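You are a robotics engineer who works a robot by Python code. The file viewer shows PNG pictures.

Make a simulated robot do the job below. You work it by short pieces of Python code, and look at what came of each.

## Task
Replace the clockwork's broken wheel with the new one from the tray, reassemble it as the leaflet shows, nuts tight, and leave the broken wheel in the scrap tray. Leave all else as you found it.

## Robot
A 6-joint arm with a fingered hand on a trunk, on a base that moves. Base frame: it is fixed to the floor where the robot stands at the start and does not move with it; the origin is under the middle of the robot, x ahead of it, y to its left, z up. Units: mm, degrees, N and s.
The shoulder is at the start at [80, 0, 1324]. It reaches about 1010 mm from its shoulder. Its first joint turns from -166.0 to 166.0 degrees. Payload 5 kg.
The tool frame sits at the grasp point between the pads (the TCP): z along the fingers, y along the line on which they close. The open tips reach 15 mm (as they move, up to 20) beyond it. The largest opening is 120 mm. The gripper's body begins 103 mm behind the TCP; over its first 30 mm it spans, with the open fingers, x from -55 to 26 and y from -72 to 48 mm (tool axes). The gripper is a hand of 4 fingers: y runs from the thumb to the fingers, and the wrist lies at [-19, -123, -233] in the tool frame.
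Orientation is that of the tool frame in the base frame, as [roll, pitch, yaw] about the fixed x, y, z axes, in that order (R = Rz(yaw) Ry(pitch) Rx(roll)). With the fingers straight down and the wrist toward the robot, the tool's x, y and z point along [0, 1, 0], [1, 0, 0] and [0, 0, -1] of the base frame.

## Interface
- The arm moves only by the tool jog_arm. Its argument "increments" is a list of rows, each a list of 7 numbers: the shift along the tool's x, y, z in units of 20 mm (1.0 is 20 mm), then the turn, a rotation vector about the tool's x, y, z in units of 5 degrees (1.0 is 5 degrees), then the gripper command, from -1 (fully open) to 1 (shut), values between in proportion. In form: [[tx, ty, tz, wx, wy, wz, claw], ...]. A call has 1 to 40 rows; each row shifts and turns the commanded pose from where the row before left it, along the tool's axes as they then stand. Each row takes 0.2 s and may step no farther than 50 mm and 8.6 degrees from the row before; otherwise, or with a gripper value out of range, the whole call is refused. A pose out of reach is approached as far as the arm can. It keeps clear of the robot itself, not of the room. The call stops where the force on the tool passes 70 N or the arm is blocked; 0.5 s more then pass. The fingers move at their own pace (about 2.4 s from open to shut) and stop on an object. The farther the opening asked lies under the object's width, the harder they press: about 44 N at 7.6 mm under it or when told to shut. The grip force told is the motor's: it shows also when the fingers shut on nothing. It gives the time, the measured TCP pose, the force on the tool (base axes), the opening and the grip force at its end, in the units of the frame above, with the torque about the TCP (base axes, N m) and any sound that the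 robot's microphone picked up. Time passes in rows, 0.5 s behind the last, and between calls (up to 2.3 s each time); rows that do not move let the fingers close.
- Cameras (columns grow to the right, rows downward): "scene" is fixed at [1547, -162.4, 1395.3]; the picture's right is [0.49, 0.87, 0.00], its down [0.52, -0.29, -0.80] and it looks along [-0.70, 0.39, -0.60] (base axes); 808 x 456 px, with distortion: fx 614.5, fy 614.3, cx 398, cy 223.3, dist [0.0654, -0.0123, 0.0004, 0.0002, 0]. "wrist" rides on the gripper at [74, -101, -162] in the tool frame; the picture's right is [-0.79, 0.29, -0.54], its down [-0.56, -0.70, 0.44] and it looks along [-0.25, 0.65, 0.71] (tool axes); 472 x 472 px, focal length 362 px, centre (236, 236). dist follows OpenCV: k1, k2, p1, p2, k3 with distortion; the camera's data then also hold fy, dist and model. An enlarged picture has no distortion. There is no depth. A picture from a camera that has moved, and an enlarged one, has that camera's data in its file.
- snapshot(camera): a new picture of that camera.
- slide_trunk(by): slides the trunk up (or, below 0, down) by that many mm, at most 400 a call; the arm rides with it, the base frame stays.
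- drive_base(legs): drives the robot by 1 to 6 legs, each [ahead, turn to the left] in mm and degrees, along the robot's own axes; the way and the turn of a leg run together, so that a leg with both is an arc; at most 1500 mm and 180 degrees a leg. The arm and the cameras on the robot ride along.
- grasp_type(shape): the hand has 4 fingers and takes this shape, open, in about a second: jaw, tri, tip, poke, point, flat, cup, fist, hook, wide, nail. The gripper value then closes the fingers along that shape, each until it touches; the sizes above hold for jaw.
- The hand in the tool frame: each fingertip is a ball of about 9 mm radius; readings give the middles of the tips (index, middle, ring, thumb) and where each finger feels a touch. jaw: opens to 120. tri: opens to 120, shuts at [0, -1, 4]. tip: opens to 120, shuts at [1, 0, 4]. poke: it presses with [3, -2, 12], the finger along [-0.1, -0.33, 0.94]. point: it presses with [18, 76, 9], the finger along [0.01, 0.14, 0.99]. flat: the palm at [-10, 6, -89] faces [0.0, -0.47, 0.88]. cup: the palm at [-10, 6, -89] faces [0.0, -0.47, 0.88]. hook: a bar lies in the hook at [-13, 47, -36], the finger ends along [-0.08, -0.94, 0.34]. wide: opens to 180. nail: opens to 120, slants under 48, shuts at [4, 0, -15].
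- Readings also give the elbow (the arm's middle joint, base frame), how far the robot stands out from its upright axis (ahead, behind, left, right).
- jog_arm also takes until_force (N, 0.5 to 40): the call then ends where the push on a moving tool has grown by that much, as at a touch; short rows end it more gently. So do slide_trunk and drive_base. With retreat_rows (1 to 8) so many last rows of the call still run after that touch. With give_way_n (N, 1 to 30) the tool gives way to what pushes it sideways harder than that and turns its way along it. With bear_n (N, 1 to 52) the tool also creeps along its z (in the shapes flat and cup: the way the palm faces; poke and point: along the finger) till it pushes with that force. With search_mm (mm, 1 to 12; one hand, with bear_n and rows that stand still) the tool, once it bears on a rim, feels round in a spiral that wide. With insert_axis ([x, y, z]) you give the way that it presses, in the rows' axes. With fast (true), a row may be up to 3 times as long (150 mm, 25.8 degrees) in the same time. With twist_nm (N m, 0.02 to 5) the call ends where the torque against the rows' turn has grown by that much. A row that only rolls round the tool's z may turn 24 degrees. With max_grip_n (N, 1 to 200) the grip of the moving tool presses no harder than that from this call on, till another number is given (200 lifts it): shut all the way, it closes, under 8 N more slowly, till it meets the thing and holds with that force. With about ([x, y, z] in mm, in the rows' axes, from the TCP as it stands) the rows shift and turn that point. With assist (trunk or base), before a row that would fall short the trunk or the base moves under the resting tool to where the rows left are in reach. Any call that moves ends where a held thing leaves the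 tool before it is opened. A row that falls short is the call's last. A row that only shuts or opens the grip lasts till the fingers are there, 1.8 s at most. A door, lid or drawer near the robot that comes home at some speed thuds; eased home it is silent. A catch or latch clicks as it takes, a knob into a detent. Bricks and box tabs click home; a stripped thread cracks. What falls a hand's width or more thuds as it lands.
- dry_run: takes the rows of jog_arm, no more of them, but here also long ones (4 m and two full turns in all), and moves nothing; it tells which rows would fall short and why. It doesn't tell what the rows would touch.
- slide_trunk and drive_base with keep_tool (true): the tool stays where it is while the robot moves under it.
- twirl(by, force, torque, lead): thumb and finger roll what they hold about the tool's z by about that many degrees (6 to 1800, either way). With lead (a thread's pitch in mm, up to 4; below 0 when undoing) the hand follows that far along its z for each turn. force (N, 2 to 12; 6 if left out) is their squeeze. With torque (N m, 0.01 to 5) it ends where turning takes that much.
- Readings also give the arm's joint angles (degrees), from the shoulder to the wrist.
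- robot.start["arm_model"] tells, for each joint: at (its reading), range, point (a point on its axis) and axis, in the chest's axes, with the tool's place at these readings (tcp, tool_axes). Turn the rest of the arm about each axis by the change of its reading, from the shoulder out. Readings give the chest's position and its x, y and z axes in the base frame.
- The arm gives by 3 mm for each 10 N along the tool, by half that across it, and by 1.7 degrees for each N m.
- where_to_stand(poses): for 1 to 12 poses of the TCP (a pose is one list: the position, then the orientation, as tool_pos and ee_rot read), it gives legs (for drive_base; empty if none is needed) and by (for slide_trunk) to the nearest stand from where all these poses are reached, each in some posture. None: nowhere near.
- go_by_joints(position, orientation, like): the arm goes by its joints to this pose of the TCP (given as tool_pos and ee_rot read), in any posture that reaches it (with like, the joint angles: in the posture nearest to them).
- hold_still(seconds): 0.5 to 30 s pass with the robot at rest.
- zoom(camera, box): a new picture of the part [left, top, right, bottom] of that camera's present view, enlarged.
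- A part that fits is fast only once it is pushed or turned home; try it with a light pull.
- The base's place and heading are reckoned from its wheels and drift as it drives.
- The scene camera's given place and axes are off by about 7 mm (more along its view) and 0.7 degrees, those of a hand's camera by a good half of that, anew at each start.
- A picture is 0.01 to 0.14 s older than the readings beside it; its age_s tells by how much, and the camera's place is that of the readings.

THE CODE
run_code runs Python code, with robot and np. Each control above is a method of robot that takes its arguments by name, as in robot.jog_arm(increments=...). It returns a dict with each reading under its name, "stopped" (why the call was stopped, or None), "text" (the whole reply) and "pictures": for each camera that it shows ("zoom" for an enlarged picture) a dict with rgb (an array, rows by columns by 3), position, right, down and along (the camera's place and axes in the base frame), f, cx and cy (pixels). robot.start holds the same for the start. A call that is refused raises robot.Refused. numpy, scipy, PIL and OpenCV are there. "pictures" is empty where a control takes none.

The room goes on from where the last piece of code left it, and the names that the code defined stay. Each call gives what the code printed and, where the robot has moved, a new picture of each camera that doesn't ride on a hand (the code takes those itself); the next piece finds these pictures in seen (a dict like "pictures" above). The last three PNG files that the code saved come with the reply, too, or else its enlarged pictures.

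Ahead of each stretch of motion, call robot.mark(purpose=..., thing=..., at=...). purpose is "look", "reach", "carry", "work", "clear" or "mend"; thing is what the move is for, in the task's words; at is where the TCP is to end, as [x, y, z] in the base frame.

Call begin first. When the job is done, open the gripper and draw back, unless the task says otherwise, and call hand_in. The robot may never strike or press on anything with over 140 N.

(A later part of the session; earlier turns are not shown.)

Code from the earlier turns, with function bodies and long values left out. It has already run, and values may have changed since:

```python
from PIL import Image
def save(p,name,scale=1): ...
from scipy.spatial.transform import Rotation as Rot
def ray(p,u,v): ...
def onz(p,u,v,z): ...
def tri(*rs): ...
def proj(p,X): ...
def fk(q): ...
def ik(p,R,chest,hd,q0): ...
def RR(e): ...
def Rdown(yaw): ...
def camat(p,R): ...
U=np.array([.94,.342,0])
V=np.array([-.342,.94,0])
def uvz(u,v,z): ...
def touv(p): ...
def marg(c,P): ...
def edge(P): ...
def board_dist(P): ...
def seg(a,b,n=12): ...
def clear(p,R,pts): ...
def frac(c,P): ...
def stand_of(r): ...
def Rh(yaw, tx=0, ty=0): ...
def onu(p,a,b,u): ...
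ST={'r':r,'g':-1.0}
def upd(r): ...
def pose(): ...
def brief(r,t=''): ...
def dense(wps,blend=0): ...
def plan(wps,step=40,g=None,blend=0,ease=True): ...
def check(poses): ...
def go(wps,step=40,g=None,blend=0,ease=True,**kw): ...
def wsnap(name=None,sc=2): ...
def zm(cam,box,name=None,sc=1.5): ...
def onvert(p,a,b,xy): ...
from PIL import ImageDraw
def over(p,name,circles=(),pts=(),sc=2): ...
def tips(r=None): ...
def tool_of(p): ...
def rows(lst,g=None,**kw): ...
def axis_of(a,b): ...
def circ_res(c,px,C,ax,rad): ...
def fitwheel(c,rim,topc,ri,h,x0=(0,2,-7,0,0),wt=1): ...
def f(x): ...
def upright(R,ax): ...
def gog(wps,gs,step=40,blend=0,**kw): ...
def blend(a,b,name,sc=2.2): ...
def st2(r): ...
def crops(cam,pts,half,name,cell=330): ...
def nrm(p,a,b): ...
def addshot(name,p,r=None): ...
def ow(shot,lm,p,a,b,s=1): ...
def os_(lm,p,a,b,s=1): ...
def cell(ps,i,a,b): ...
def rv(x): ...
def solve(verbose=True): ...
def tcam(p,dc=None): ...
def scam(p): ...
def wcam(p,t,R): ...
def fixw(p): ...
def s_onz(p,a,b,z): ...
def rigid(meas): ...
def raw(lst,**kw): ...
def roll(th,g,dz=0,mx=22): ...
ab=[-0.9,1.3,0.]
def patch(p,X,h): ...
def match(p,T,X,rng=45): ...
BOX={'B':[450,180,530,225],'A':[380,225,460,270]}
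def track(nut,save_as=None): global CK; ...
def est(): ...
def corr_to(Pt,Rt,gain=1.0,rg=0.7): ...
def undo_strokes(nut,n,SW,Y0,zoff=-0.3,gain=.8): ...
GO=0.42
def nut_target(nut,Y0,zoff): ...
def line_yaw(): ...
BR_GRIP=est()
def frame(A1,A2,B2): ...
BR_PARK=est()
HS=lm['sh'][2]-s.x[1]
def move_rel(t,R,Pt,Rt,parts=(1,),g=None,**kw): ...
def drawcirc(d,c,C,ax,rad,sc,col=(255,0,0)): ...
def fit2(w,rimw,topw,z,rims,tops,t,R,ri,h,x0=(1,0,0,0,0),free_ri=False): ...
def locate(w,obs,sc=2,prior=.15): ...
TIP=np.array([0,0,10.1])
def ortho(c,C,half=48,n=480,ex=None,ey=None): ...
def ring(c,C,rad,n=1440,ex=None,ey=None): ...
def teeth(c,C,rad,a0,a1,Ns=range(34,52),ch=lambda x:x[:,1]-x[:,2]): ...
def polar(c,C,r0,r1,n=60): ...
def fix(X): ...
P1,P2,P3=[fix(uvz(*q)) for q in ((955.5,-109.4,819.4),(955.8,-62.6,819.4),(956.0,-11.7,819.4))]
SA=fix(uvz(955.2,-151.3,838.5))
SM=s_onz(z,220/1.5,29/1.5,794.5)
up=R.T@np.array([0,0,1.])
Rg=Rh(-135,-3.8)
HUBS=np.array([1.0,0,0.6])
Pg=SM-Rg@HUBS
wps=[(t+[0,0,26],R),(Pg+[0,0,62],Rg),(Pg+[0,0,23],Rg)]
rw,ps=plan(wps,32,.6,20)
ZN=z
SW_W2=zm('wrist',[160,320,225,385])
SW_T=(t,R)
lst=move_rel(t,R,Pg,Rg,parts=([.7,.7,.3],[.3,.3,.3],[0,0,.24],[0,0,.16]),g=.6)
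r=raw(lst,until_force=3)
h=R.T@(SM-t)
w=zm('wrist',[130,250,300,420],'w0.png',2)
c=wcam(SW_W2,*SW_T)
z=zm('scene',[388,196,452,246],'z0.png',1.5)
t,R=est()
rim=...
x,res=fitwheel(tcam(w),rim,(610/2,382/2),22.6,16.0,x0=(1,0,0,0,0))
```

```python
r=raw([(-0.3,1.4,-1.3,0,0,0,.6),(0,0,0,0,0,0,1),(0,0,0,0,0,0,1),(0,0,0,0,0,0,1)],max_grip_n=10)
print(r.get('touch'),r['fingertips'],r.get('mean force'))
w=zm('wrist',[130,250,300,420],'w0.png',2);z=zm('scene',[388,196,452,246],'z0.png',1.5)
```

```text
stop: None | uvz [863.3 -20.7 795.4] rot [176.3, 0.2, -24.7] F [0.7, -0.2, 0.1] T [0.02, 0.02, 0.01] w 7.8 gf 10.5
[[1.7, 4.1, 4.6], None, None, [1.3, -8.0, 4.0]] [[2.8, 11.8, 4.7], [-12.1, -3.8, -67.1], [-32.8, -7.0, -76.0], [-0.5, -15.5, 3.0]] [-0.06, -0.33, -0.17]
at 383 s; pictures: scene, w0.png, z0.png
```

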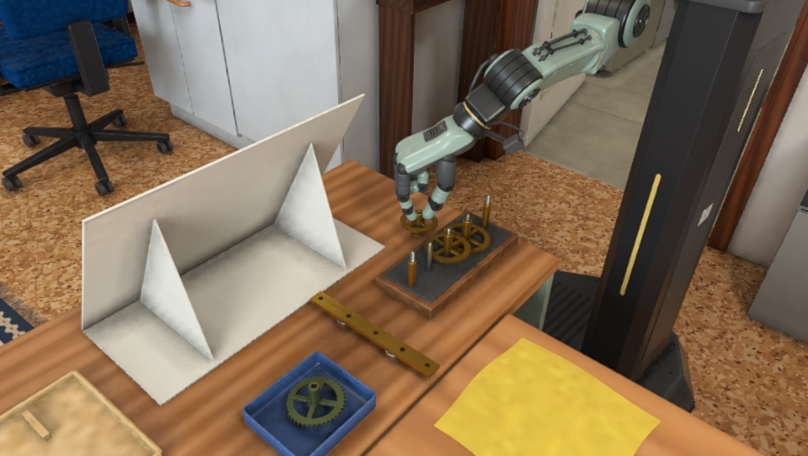

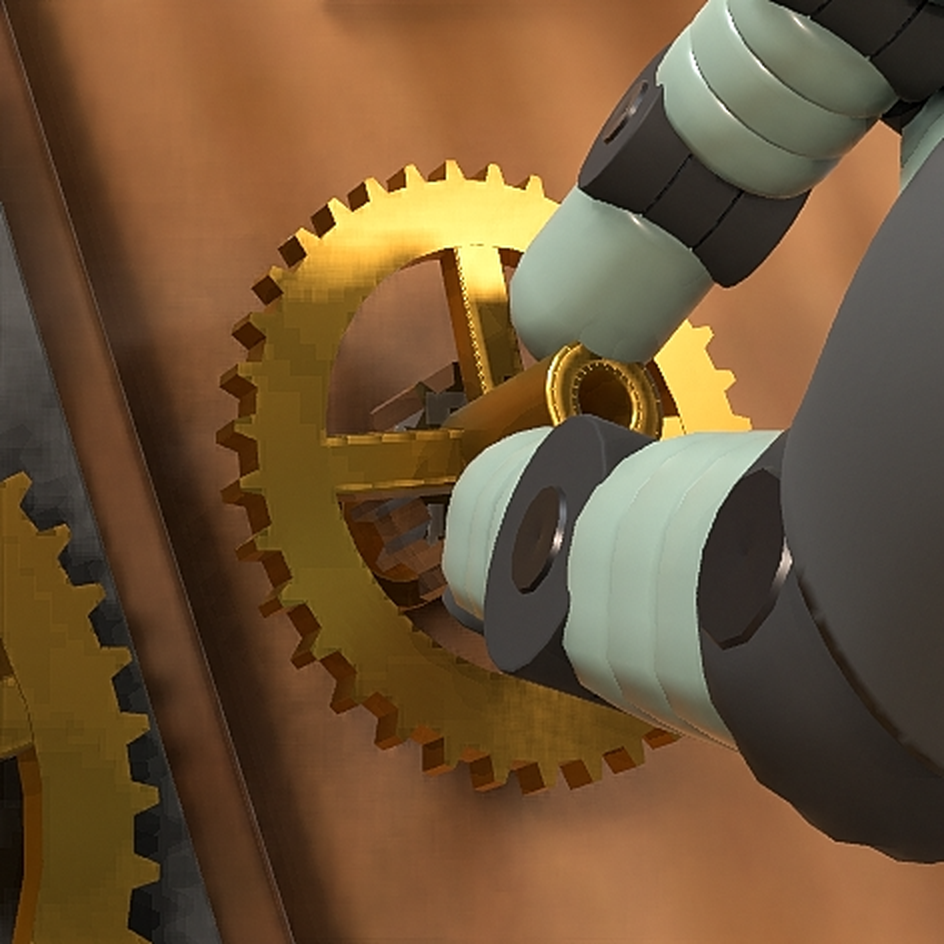

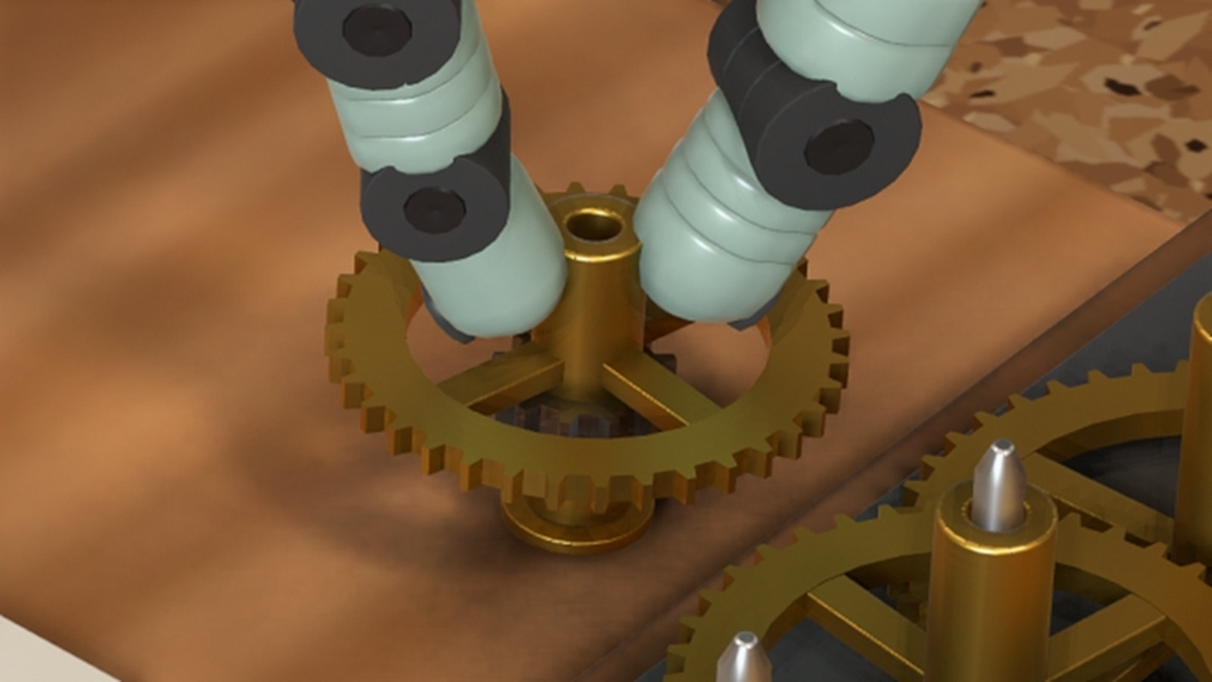

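```python
t0,R0=pose();R2=Rh(-135,-4)
HS0=np.array([1.3,-1.2,0.5])
Pa=P1+[0,0,10+44.5+11]-R2@HS0
robot.mark(purpose='carry',thing='small wheel',at=[float(x) for x in P1-R2@HS0])
wps=[(t0+[0,0,88],R0),(Pa+[0,0,6],R2),(Pa,R2)]
rw,ps=plan(wps,28,1,30);check(ps);print([np.round(touv(p)) for p,_ in ps])
r=go(wps,28,1,30);print(r.get('touch'))
w=zm('wrist',[130,250,300,420],'w0.png',2);z=zm('scene',[395,200,475,272],'z0.png',1.5);wf=zm('wrist',[100,232,340,472],'w1.png',2)
```

```text
err,clear,elbow,wrist [(0, 56, 101, -67), (0, 46, 105, -71), (0, 37, 109, -75), (0, 29, 111, -79), (0, 28, 108, -81), (0, 35, 105, -82), (0, 48, 102, -82), (0, 65, 99, -83), (0, 70, 97, -82)]
[array([863., -21., 809.]), array([863., -21., 835.]), array([864., -21., 861.]), array([874., -31., 882.]), array([893., -49., 886.]), array([911., -68., 888.]), array([930., -86., 889.]), array([ 949., -104.,  890.]), array([ 954., -109.,  885.])]
 stop: None | uvz [ 953.4 -106.   887.9] rot [176.0, -0.1, -25.4] F [0.4, 0.7, -2.4] T [-0.01, 0.02, -0.01] w 7.4 gf 10.3
[[1.3, 5.3, 3.2], None, None, [0.8, -8.5, 3.9]]
at 386 s; pictures: scene, w0.png, z0.png, w1.png
```

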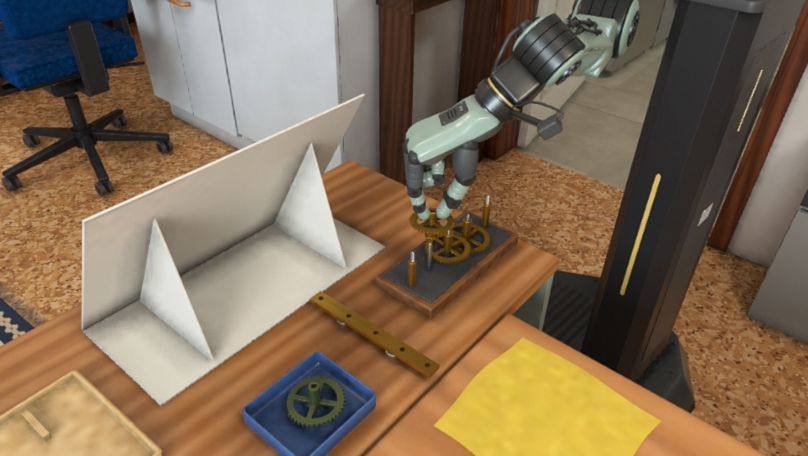

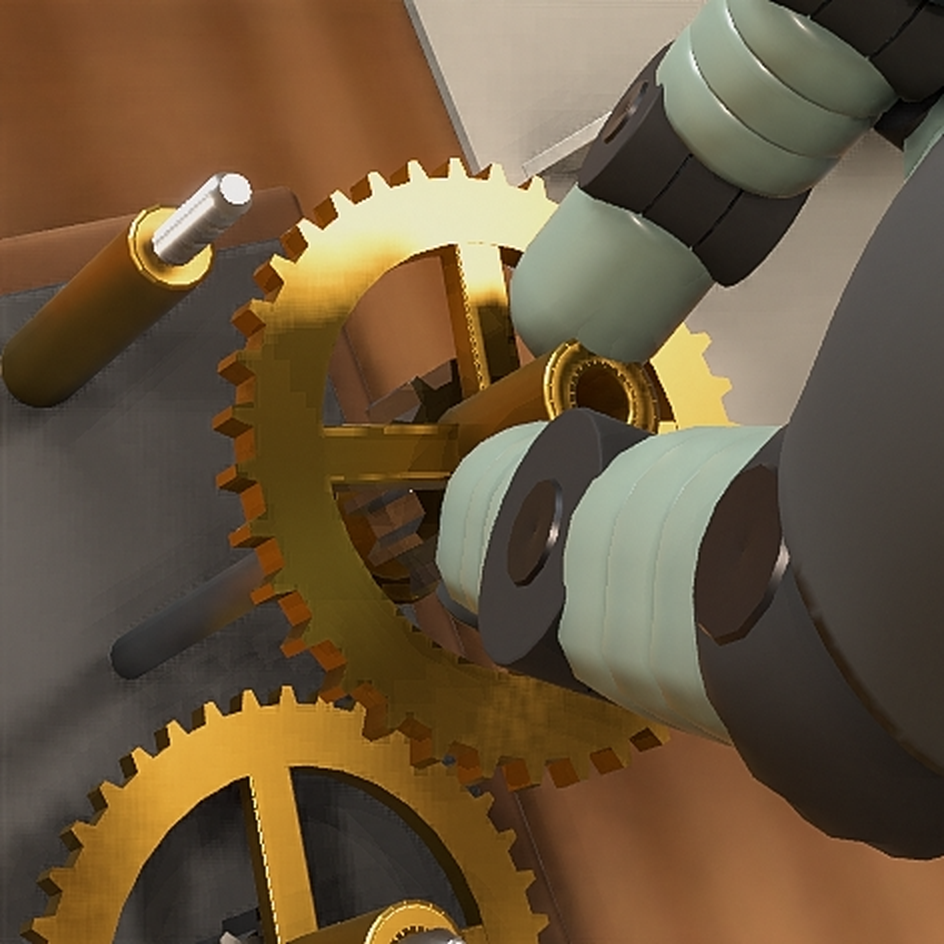

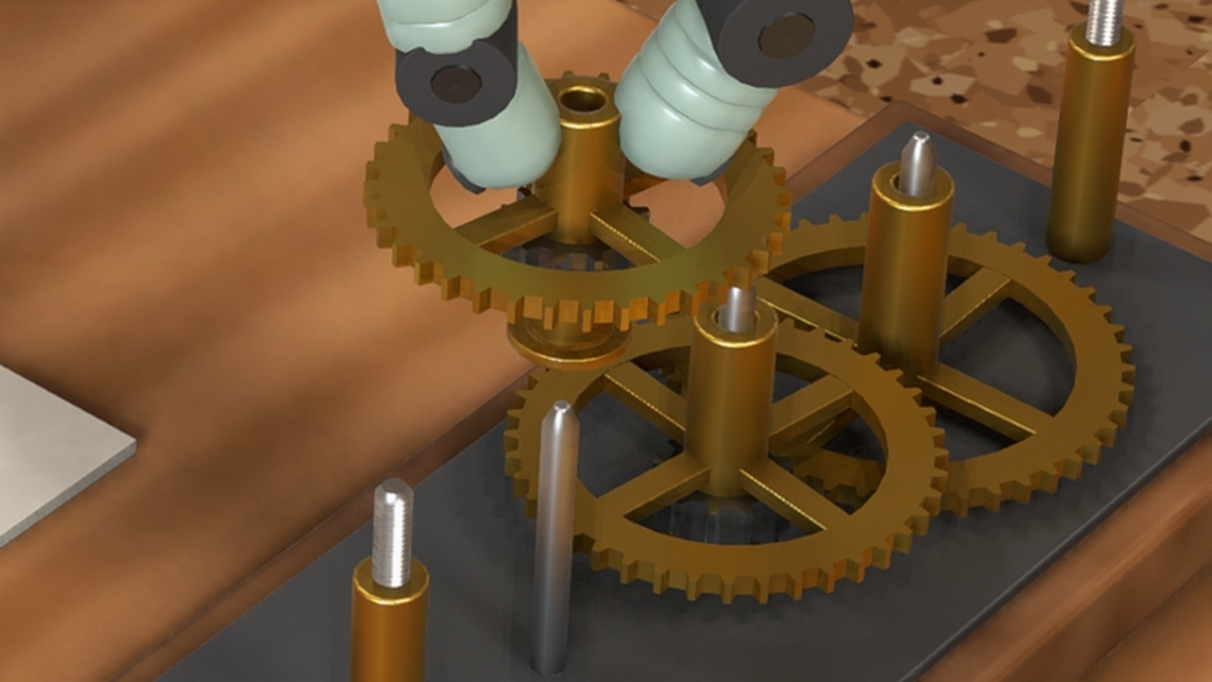

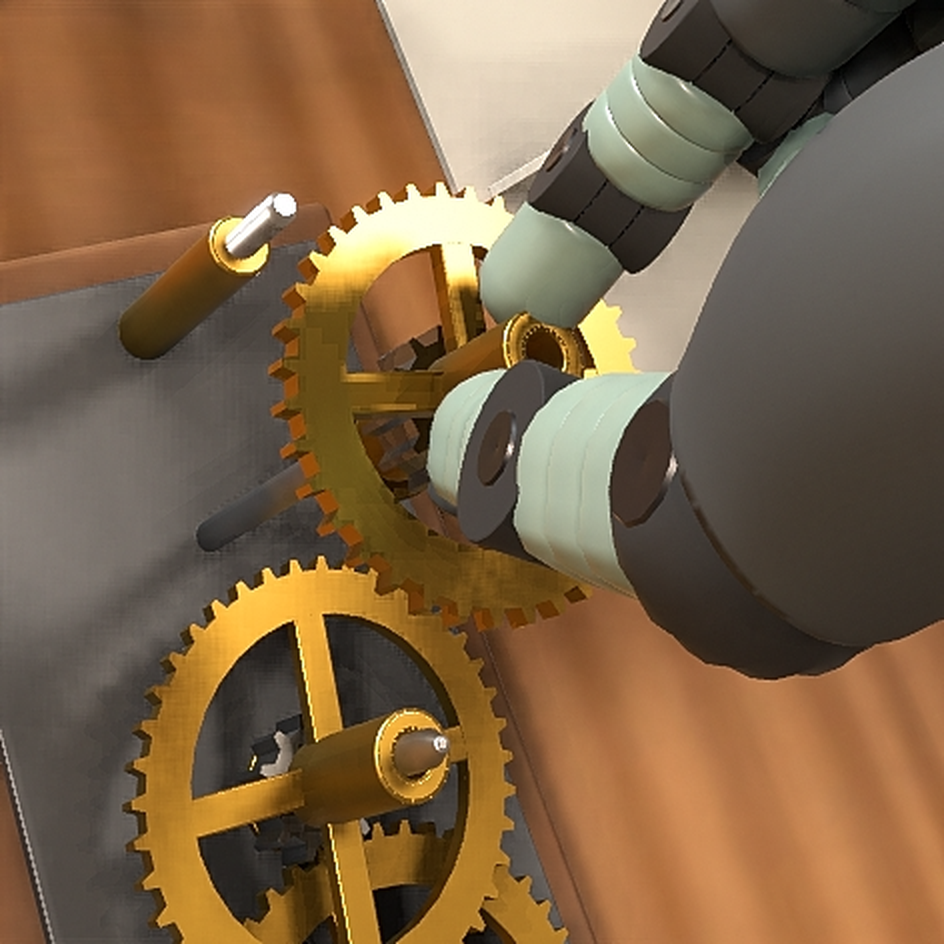

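```python
for n,(a,b) in dict(p1=(562,405),p3=(921,135)).items(): print(n,touv(s_onz(z,a/1.5,b/1.5,829.5)))
t,R=locate(wf,[(P2+TIP,(440,743)),(SA,(285,205))],prior=.1)
rim=np.array([(452,245),(400,262),(355,302),(330,355),(323,425),(335,495),(360,555),(395,605),(440,645),(500,243),(660,385),(675,420)])/2
rims=np.array([(431,185),(438,215),(460,237),(510,260),(570,270),(630,267),(690,248),(715,225),(725,195)])/1.5
T,e=tri(ray(wcam(w,t,R),603/2,396/2),ray(scam(z),582/1.5,99/1.5));print(touv(T),e,'tool',R.T@(T-t))
x,res=fit2(w,rim,(603/2,396/2),z,rims,(582/1.5,99/1.5),t,R,22.7,16.1,x0=(1,0,0,0,0),free_ri=True);print(np.round(x,2),np.round(res,1))
ax=axis_of(*x[3:5]);T=t+x[5:8]+R@x[:3];print('axis world',np.round(touv(R@ax)*57.3,1),'top',touv(T),'foot',touv(T+44*R@ax),'pin',touv(P1))
print('foot by scene',touv(s_onz(z,569/1.5,327/1.5,T[2]-43)))
c=wcam(w,t+x[5:8],R)
im=Image.fromarray(np.hstack([ortho(c,T+R@ax*16.1,42),ortho(c,T+R@ax*22,20),ortho(wcam(wf,t,R),P2-[0,0,25.8],48)]));d=ImageDraw.Draw(im);d.line([1200,240,1200,479],fill=(255,0,0));im.save('o.png')
```

```text
p1 [ 955.5 -109.2  829.5]
p3 [955.8 -11.2 829.5]
locate [-0.2 -0.7 -0.1] [ 0. -0. -0.] res [ 0.1  0.   0.  -0.1 -0.   0. ]
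[ 954.1 -107.   886.9] [0.0, 0.0] tool [-0.1 -0.9  0.7]
[-0.  -1.2  0.4  1.5 -4.4 -0.1 -0.3 -0.2  0.2 -0.1] [-0.3 -0.2 -0.   0.  -0.1 -0.1  0.   0.2  0.3  0.2 -0.1  0.1 -0.2  0.1
 -0.2 -0.3  0.3  0.3 -0.  -0.3 -0.2  0.3  0.1 -0.2  0.  -0.1 -0.1 -0.
 -0.1 -0.1  0.  -0. ]
axis world [  1.4  -0.8 -57.3] top [ 954.1 -107.1  886.9] foot [ 955.2 -107.8  842.9] pin [ 955.5 -109.4  819.4]
foot by scene [ 954.9 -107.8  843.9]
at 386 s; pictures: o.png
```

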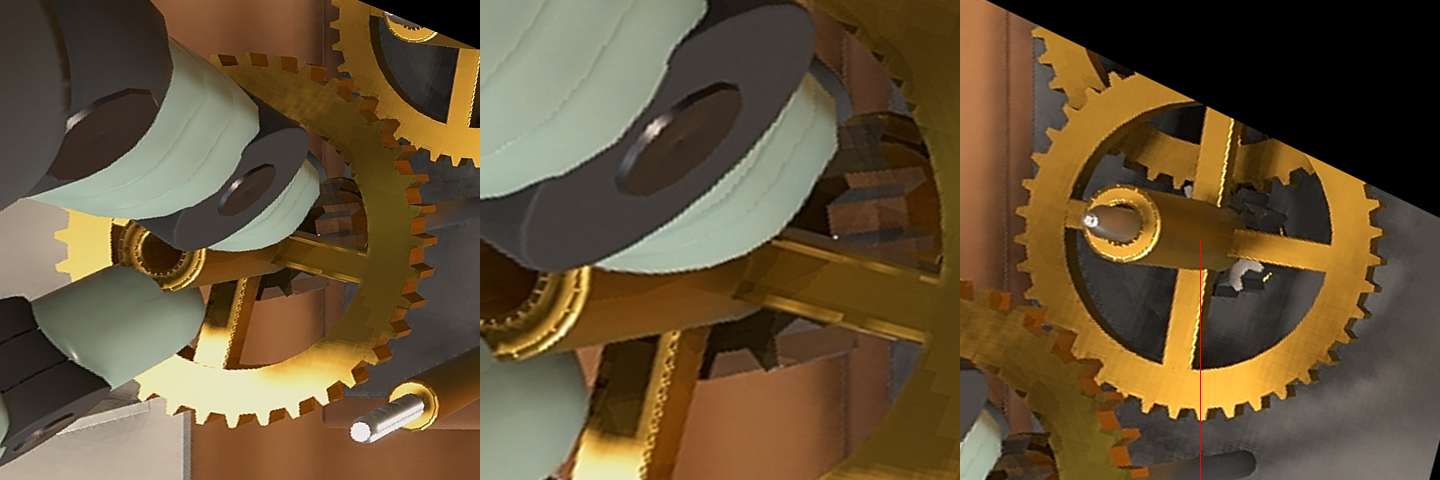

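```python
SWH=x[:3];SWA=ax;t=t+x[5:8]
Rt=upright(rv([0,0,np.radians(-8)])@R,SWA)
Pt=P1+[0,0,44]-Rt@SWH-0.7*U
print(touv(t),touv(Pt))
lst=move_rel(t,R,Pt,Rt,parts=([.7,.7,.12],[.3,.3,.14],[0,0,.14],[0,0,.12],[0,0,.1],[0,0,.1],[0,0,.13],[0,0,.15]),g=1)
print(np.round(lst[0],2))
r=raw(lst,until_force=3);print(r.get('touch'),r.get('sound'))
w=zm('wrist',[130,250,300,420],'w0.png',2);z=zm('scene',[395,208,475,280],'z0.png',1.5);wf=zm('wrist',[100,232,340,472],'w1.png',2)
```

```text
[ 953.3 -108.   887.4] [ 953.9 -110.1  863.9]
[ 1.4  0.6  2.9 -0.3 -2.2  7.9  1. ]
 stop: None | uvz [ 954.9 -112.5  862.7] rot [175.6, 1.2, -33.3] F [0.2, 0.3, -1.2] T [0.05, 0.0, 0.03] w 7.0 gf 10.1
[[2.0, 5.5, 5.6], None, None, [2.6, -7.9, 4.6]] None
at 388 s; pictures: scene, w0.png, z0.png, w1.png
```

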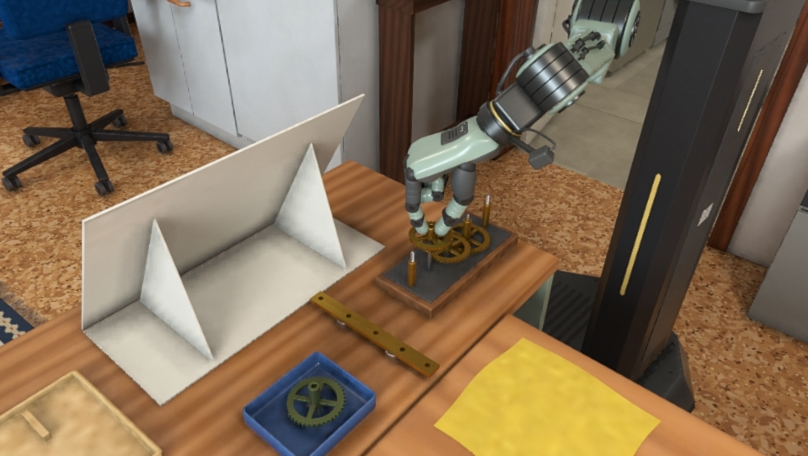

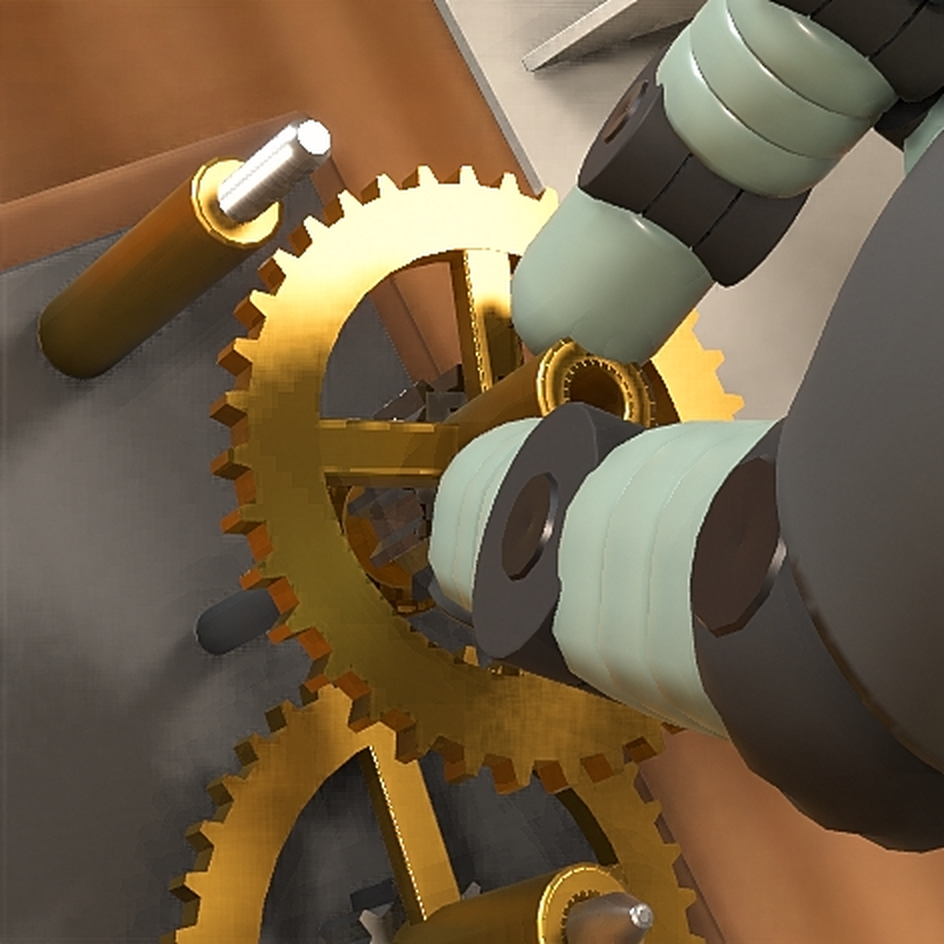

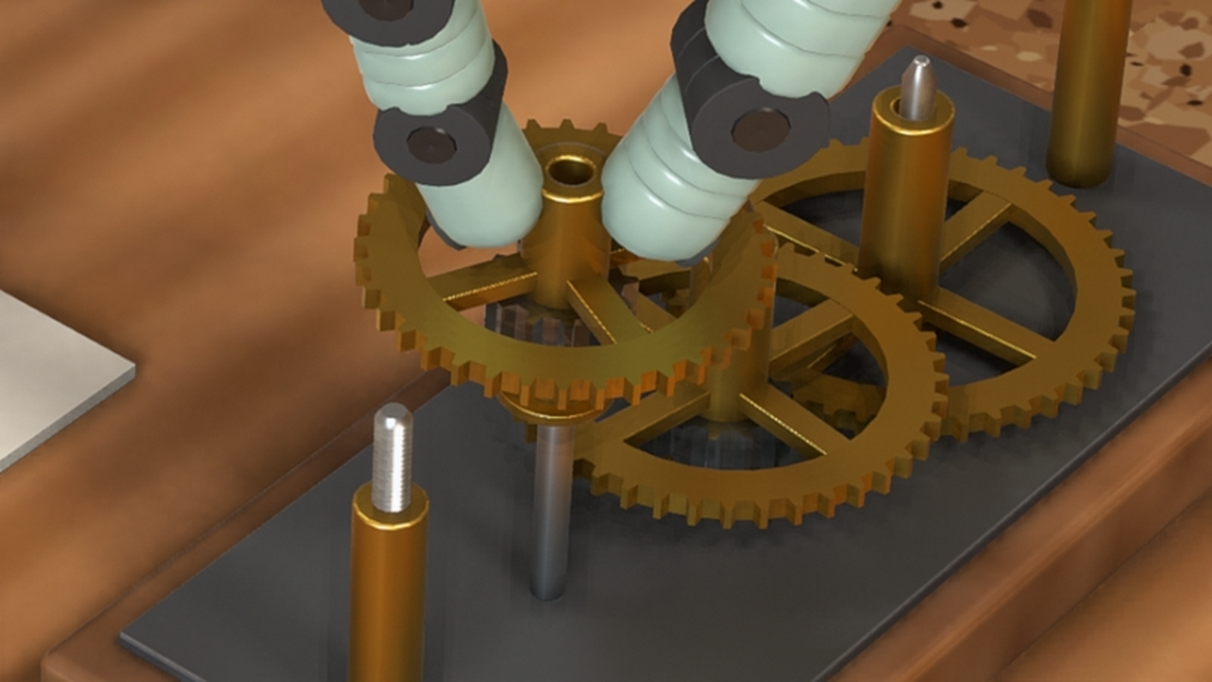

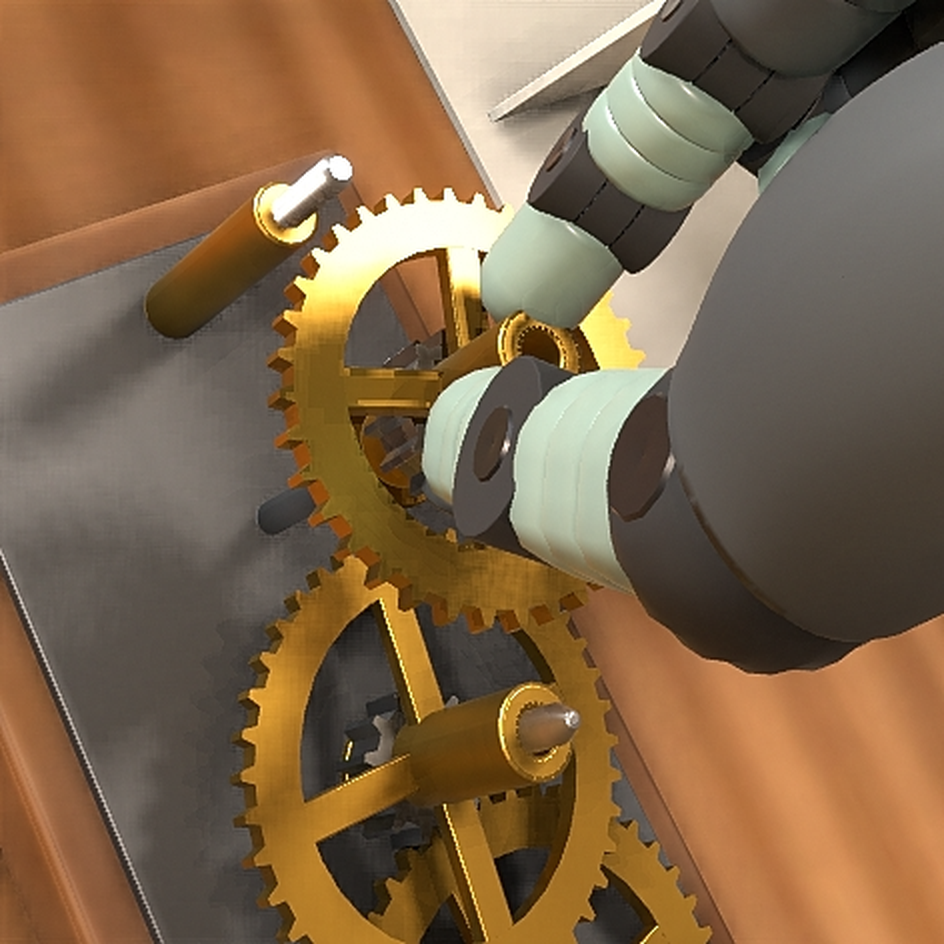

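```python
t,R=locate(wf,[(P2+TIP,(571,718)),(SA,(339,169))],prior=.1)
T,e=tri(ray(wcam(w,t,R),596/2,394/2),ray(scam(z),571/1.5,170/1.5));print(touv(T),e,'tool',R.T@(T-t),touv(t))
print('p3',touv(s_onz(z,921/1.5,61/1.5,829.5)))
c=wcam(w,t,R)
im=Image.fromarray(np.hstack([ortho(c,T-[0,0,16.1],42),ortho(c,T-[0,0,22],20),ortho(wcam(wf,t,R),P2-[0,0,25.8],48)]));d=ImageDraw.Draw(im);d.line([1200,240,1200,479],fill=(255,0,0));im.save('o.png')
```

```text
locate [-0.1  1.2  0.3] [-0.  0.  0.] res [-0. -0. -0.  0.  0. -0.]
[ 956.9 -111.5  862.8] [0.0, 0.0] tool [ 0.9 -1.4  0.2] [ 955.2 -111.6  863.2]
p3 [956.1 -11.8 829.5]
at 388 s; pictures: o.png
```

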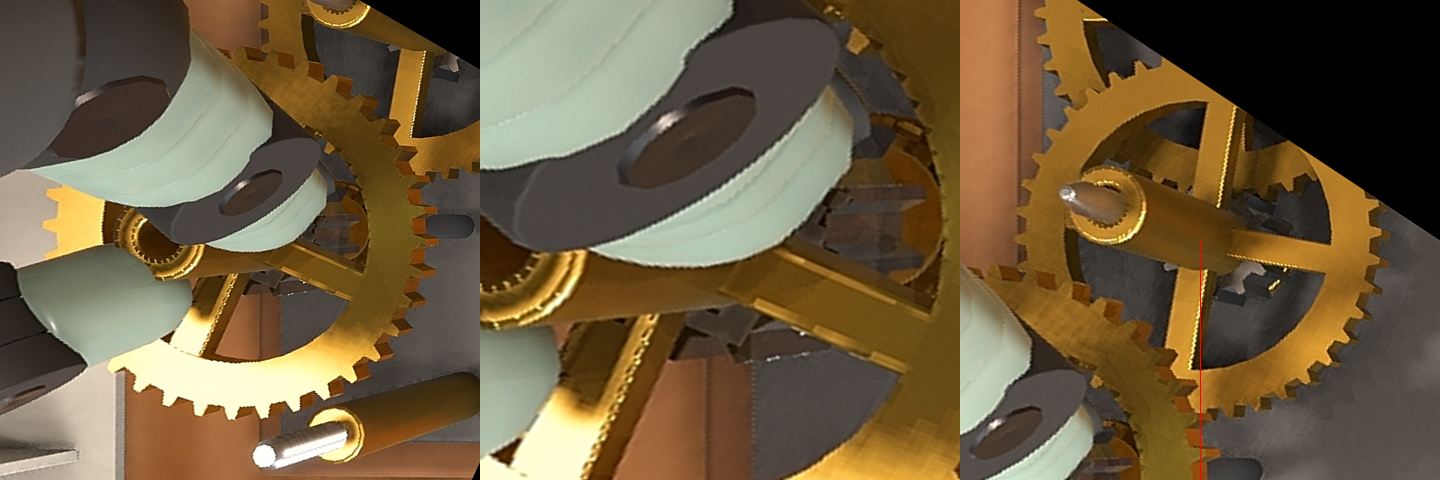

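```python
dl=R.T@(-1.4*U+1.7*V);dn=R.T@np.array([0,0,-1.])
lst=[tuple(dn*4+dl*.6),tuple(dn*6+dl*.4),tuple(dn*6),tuple(dn*5),tuple(dn*5),tuple(dn*5)]+[tuple(dn*d) for d in (3.5,3,2,2,1.5,1.2,1.2,1)]
r=rows(lst,g=1,until_force=3);print(r.get('touch'),r.get('sound'))
wf=zm('wrist',[100,232,340,472],'w1.png',2);z=zm('scene',[395,215,475,287],'z0.png',1.5)
```

```text
stop: stopped in row 14: the force on the tool changed by as much as was asked; the commanded pose now lies on the row's line, as far along as the tool got | uvz [ 952.5 -109.7  819.6] rot [175.6, 1.2, -33.3] F [0.3, -1.3, 0.4] T [0.06, 0.0, 0.03] w 7.1 gf 10.2
[[2.0, 4.7, 4.6], None, None, [2.1, -8.0, 3.7]] None
at 391 s; pictures: scene, w1.png, z0.png
```

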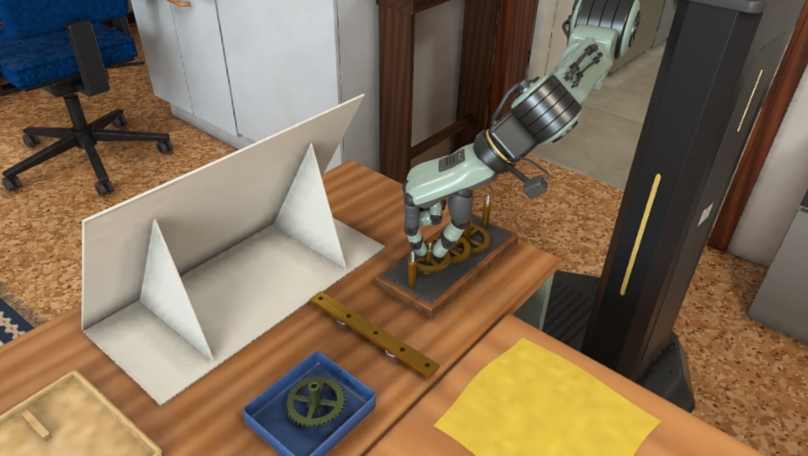

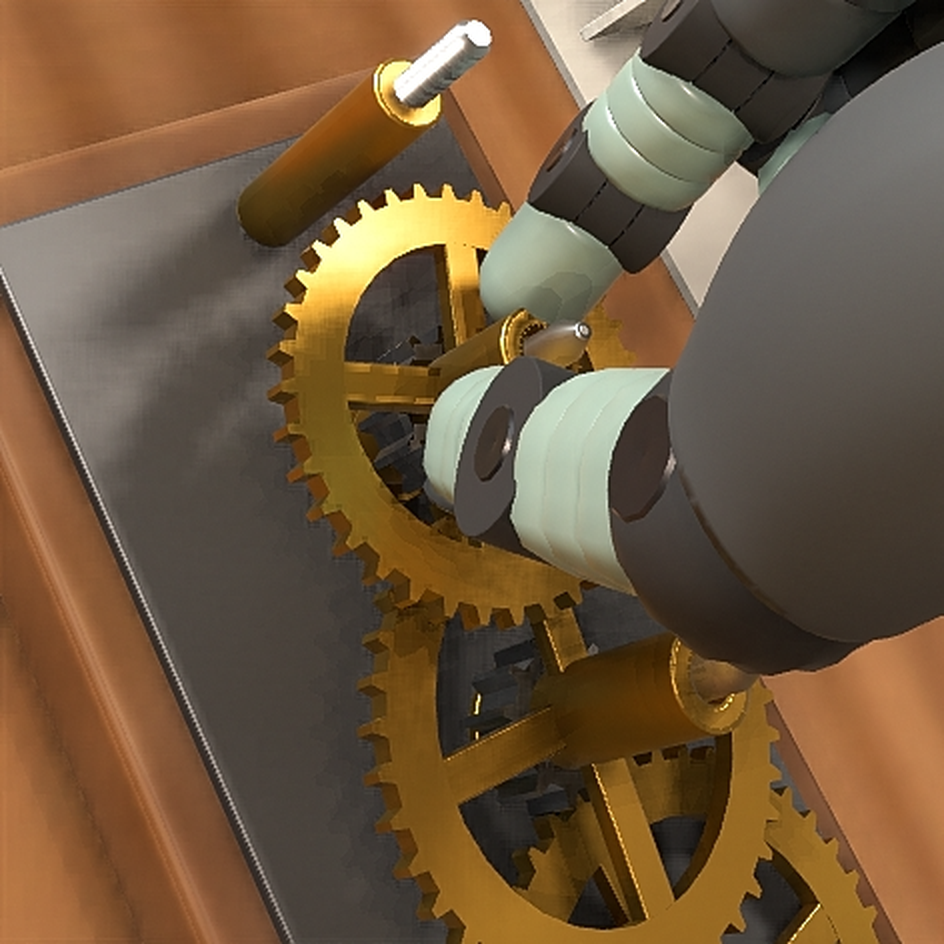

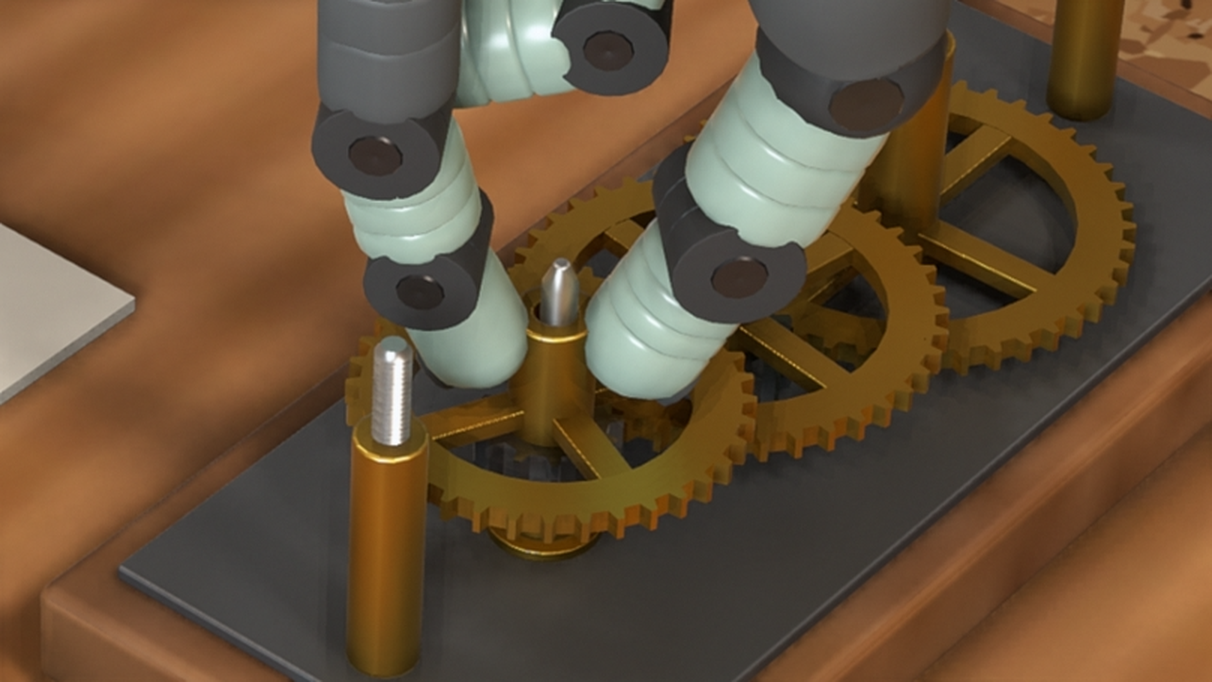

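```python
print('small hub top',touv(onvert(scam(z),557/1.5,312/1.5,P1)))
for n,(a,b) in dict(p1=(562,263),sA=(393,345)).items(): print(n,touv(s_onz(z,a/1.5,b/1.5,829.5 if n=='p1' else 838.5)))
def show(P): return touv(P[0]),np.round(Rot.from_matrix(P[1]).as_euler('xyz',degrees=True),1)
print(show(BR_GRIP),show(BR_PARK))
zb=zm('scene',[300,283,450,385],'z0.png',1.5)
print(BOX,ab,GO)
```

```text
small hub top [ 955.4 -109.5  819.7]
p1 [ 955.5 -109.2  829.5]
sA [ 955.3 -151.5  838.5]
(array([954.8, -53.3, 828.1]), array([178. ,   0.1, -70.2])) (array([ 968.6, -257.9,  771.7]), array([178.1,  -1. ,  19.2]))
{'B': [450, 180, 530, 225], 'A': [380, 225, 460, 270]} [-0.9, 1.3, 0.0] 0.42
at 391 s; pictures: z0.png
```

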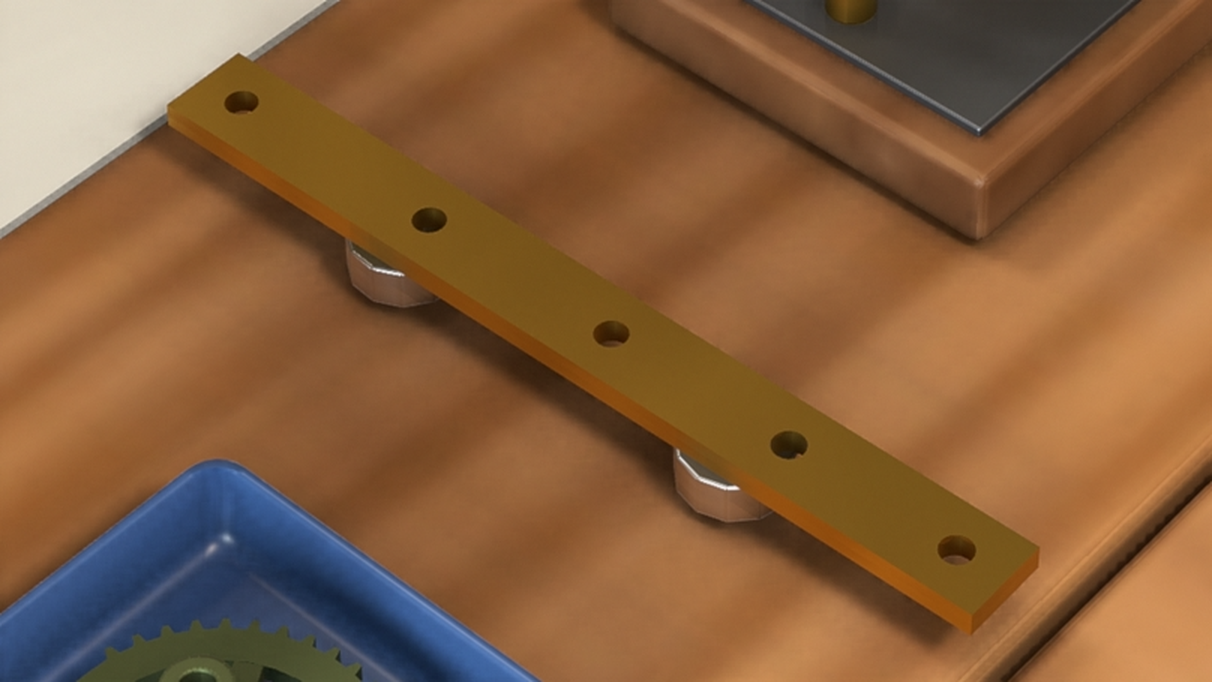

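```python
HB=[s_onz(zb,a/1.5,b/1.5,770.4) for a,b in ((241,102),(429,219),(611,334),(789,445),(957,549))]
print([np.round(touv(h),1) for h in HB],np.round([np.linalg.norm(HB[i+1]-HB[i]) for i in range(4)],1))
CO=[s_onz(zb,a/1.5,b/1.5,770.4) for a,b in ((240,53),(167,105),(972,612),(1039,547))];print([np.round(touv(h),1) for h in CO])
BC=np.mean(CO,0)-[0,0,3];e=touv(HB[4]-HB[0]);by=np.degrees(np.arctan2(e[1],e[0]));print(touv(BC),by)
Rg=Rh(-90+by,-2,0);Pg=BC-Rg@np.array([-0.5,0,4.5]);print(touv(Pg))
t,R=pose()
wps=[(t+[0,0,55],R),(Pg+[0,0,85],Rg),(Pg+[0,0,28],Rg)]
rw,ps=plan(wps,36,.3,30);check(ps);print([np.round(touv(p)) for p,_ in ps])
check([(Pg,Rg)])
```

```text
[array([ 871.5, -258.8,  770.4]), array([ 927.1, -257.5,  770.4]), array([ 978.2, -256.6,  770.4]), array([1025. , -255.6,  770.4]), array([1066.8, -254.5,  770.4])] [55.6 51.  46.9 41.8]
[array([ 860. , -248. ,  770.4]), array([ 860.1, -270. ,  770.4]), array([1078.6, -264.8,  770.4]), array([1078.6, -243.6,  770.4])]
[ 969.3 -256.6  767.4] 1.2510688678138966
[ 969.8 -256.4  771.9]
err,clear,elbow,wrist [(0, 90, 86, -81), (0, 78, 90, -85), (0, 76, 90, -81), (0, 77, 89, -76), (0, 78, 87, -71), (0, 79, 84, -67), (0, 81, 81, -63), (0, 83, 77, -60), (0, 84, 72, -57), (0, 86, 65, -53), (0, 84, 58, -47), (0, 83, 55, -44)]
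[array([ 952., -110.,  836.]), array([ 953., -114.,  867.]), array([ 955., -129.,  872.]), array([ 957., -148.,  870.]), array([ 959., -166.,  868.]), array([ 961., -185.,  866.]), array([ 964., -203.,  863.]), array([ 966., -222.,  861.]), array([ 968., -240.,  859.]), array([ 970., -254.,  846.]), array([ 970., -256.,  813.]), array([ 970., -256.,  800.])]
err,clear,elbow,wrist [(0, 82, 47, -38)]
at 391 s; pictures: none, as the robot has not moved
```

```python
t,R=pose();up=R.T@np.array([0,0,1.])
robot.mark(purpose='clear',thing='small wheel',at=[float(x) for x in t+[0,0,56]])
r=raw([(*(up*.6),0,0,0,.62),(*(up*.6),0,0,0,.62),(*(up*9),0,0,0,.62),(*(up*18),0,0,0,.62),(*(up*20),0,0,0,.62),(*(up*8),0,0,0,.62)])
robot.mark(purpose='reach',thing='bridge',at=[float(x) for x in Pg])
r=upd(robot.grasp_type(shape='tri'));ST['g']=-1;brief(r)
wps=[(Pg+[0,0,92],Rg),(Pg+[0,0,28],Rg)]
r=go(wps,30,.3,40);print(r['fingertips'])
w=zm('wrist',[60,190,340,470],'w0.png',2);z=zm('scene',[390,200,500,285],'z0.png',1.5)
```

```text
stop: None | uvz [ 954.5 -107.7  877.7] rot [175.4, 1.5, -33.2] F [-0.2, 0.5, -0.7] T [-0.02, -0.01, 0.02] w 22.2 gf 0.1
 stop: None | uvz [ 954.4 -107.6  877.4] rot [175.5, 1.5, -33.3] F [0.3, 0.0, -0.1] T [0.01, -0.03, -0.01] w 109.9 gf 0.2
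 stop: None | uvz [ 968.8 -258.9  799.4] rot [177.9, 0.0, 21.4] F [0.6, -0.1, -0.1] T [0.0, 0.01, -0.02] w 41.7 gf 0.1
[[11.3, 30.1, 4.7], [-11.1, 29.3, 4.8], [-33.0, -8.3, -66.4], [0.4, -30.8, 2.4]]
at 397 s; pictures: scene, w0.png, z0.png
```

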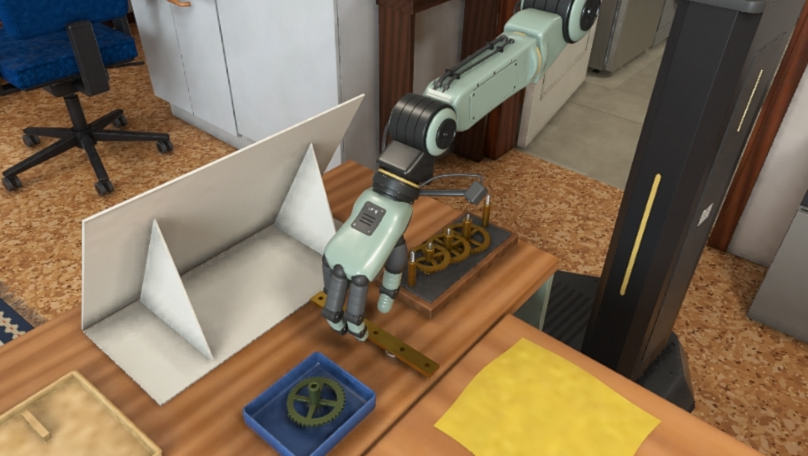

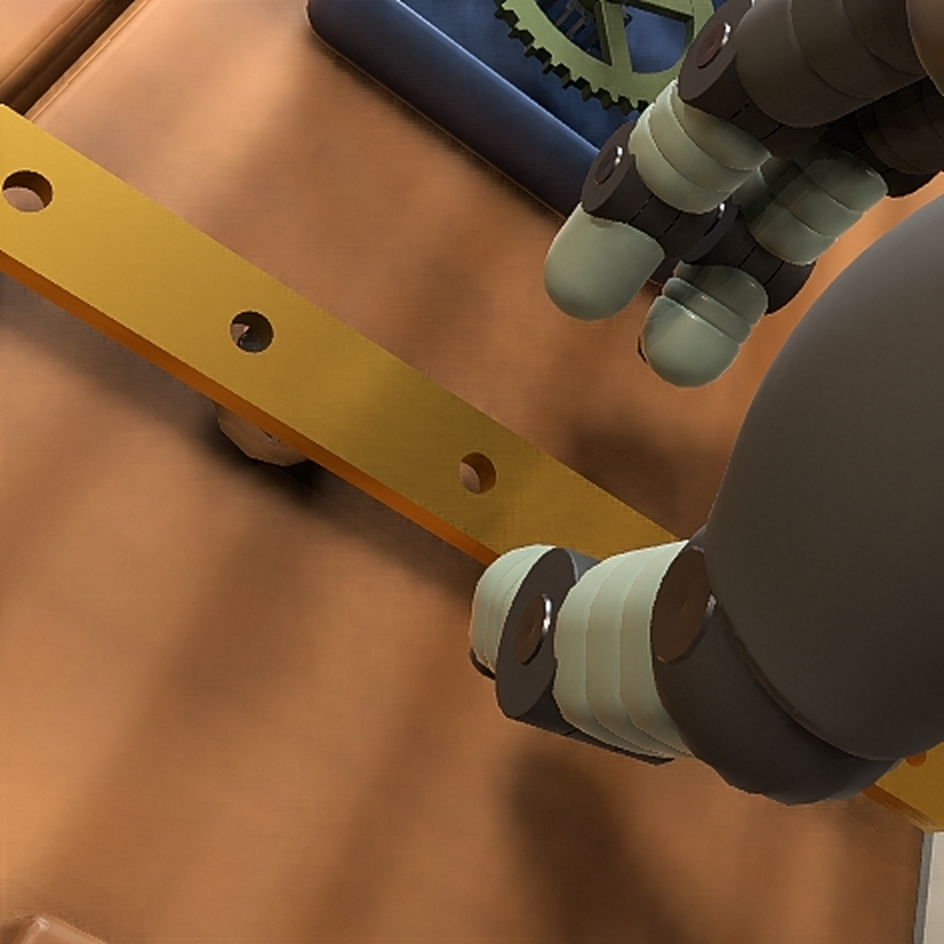

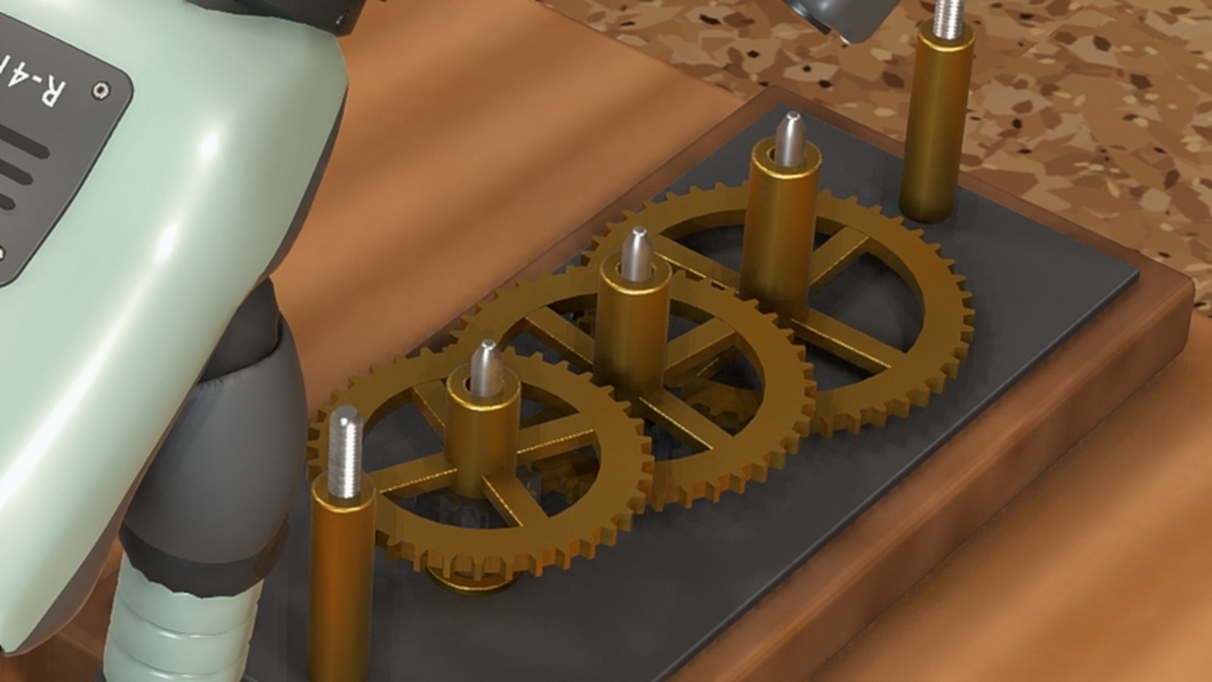

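```python
for n,(a,b),P,(c,d) in (('small',(484,384),P1,(487,344)),('mid',(634,272),P2,(639,231)),('large',(786,154),P3,(793,116))):
    tip=s_onz(z,c/1.5,d/1.5,829.5);print(n,touv(tip),touv(onvert(scam(z),a/1.5,b/1.5,tip)))
Z_WH=z
t,R=locate(w,[(HB[4],(27,191)),(HB[3],(252,332)),(HB[2],(477,473))],prior=.15)
print('centre in tool',R.T@(BC-t))
lst=move_rel(t,R,Pg,Rg,parts=([.7,.7,.3],[.3,.3,.3],[0,0,.24],[0,0,.16]),g=.3)
r=raw(lst,until_force=3)
t,R=est();h=R.T@(BC-t);print('centre in tool',h,r.get('touch'))
```

```text
small [ 955.4 -109.6  829.5] [ 955.3 -109.6  820. ]
mid [955.8 -62.6 829.5] [955.5 -62.7 819.6]
large [956.1 -11.7 829.5] [955.6 -12.  820.1]
locate [ 0.4  0.1 -1.4] [-0.  -0.  -0.1] res [-0.3  0.1 -0.   0.  -0.1  0.1  0.3  0.   0.1]
centre in tool [-0.5 -3.5 30.8]
 stop: None | uvz [ 970.1 -255.   772.6] rot [177.9, 0.0, 21.3] F [-0.2, -0.2, 0.1] T [0.02, 0.01, 0.02] w 41.7 gf 0.2
centre in tool [-0.6  0.9  5.1] None
at 399 s; pictures: scene
```

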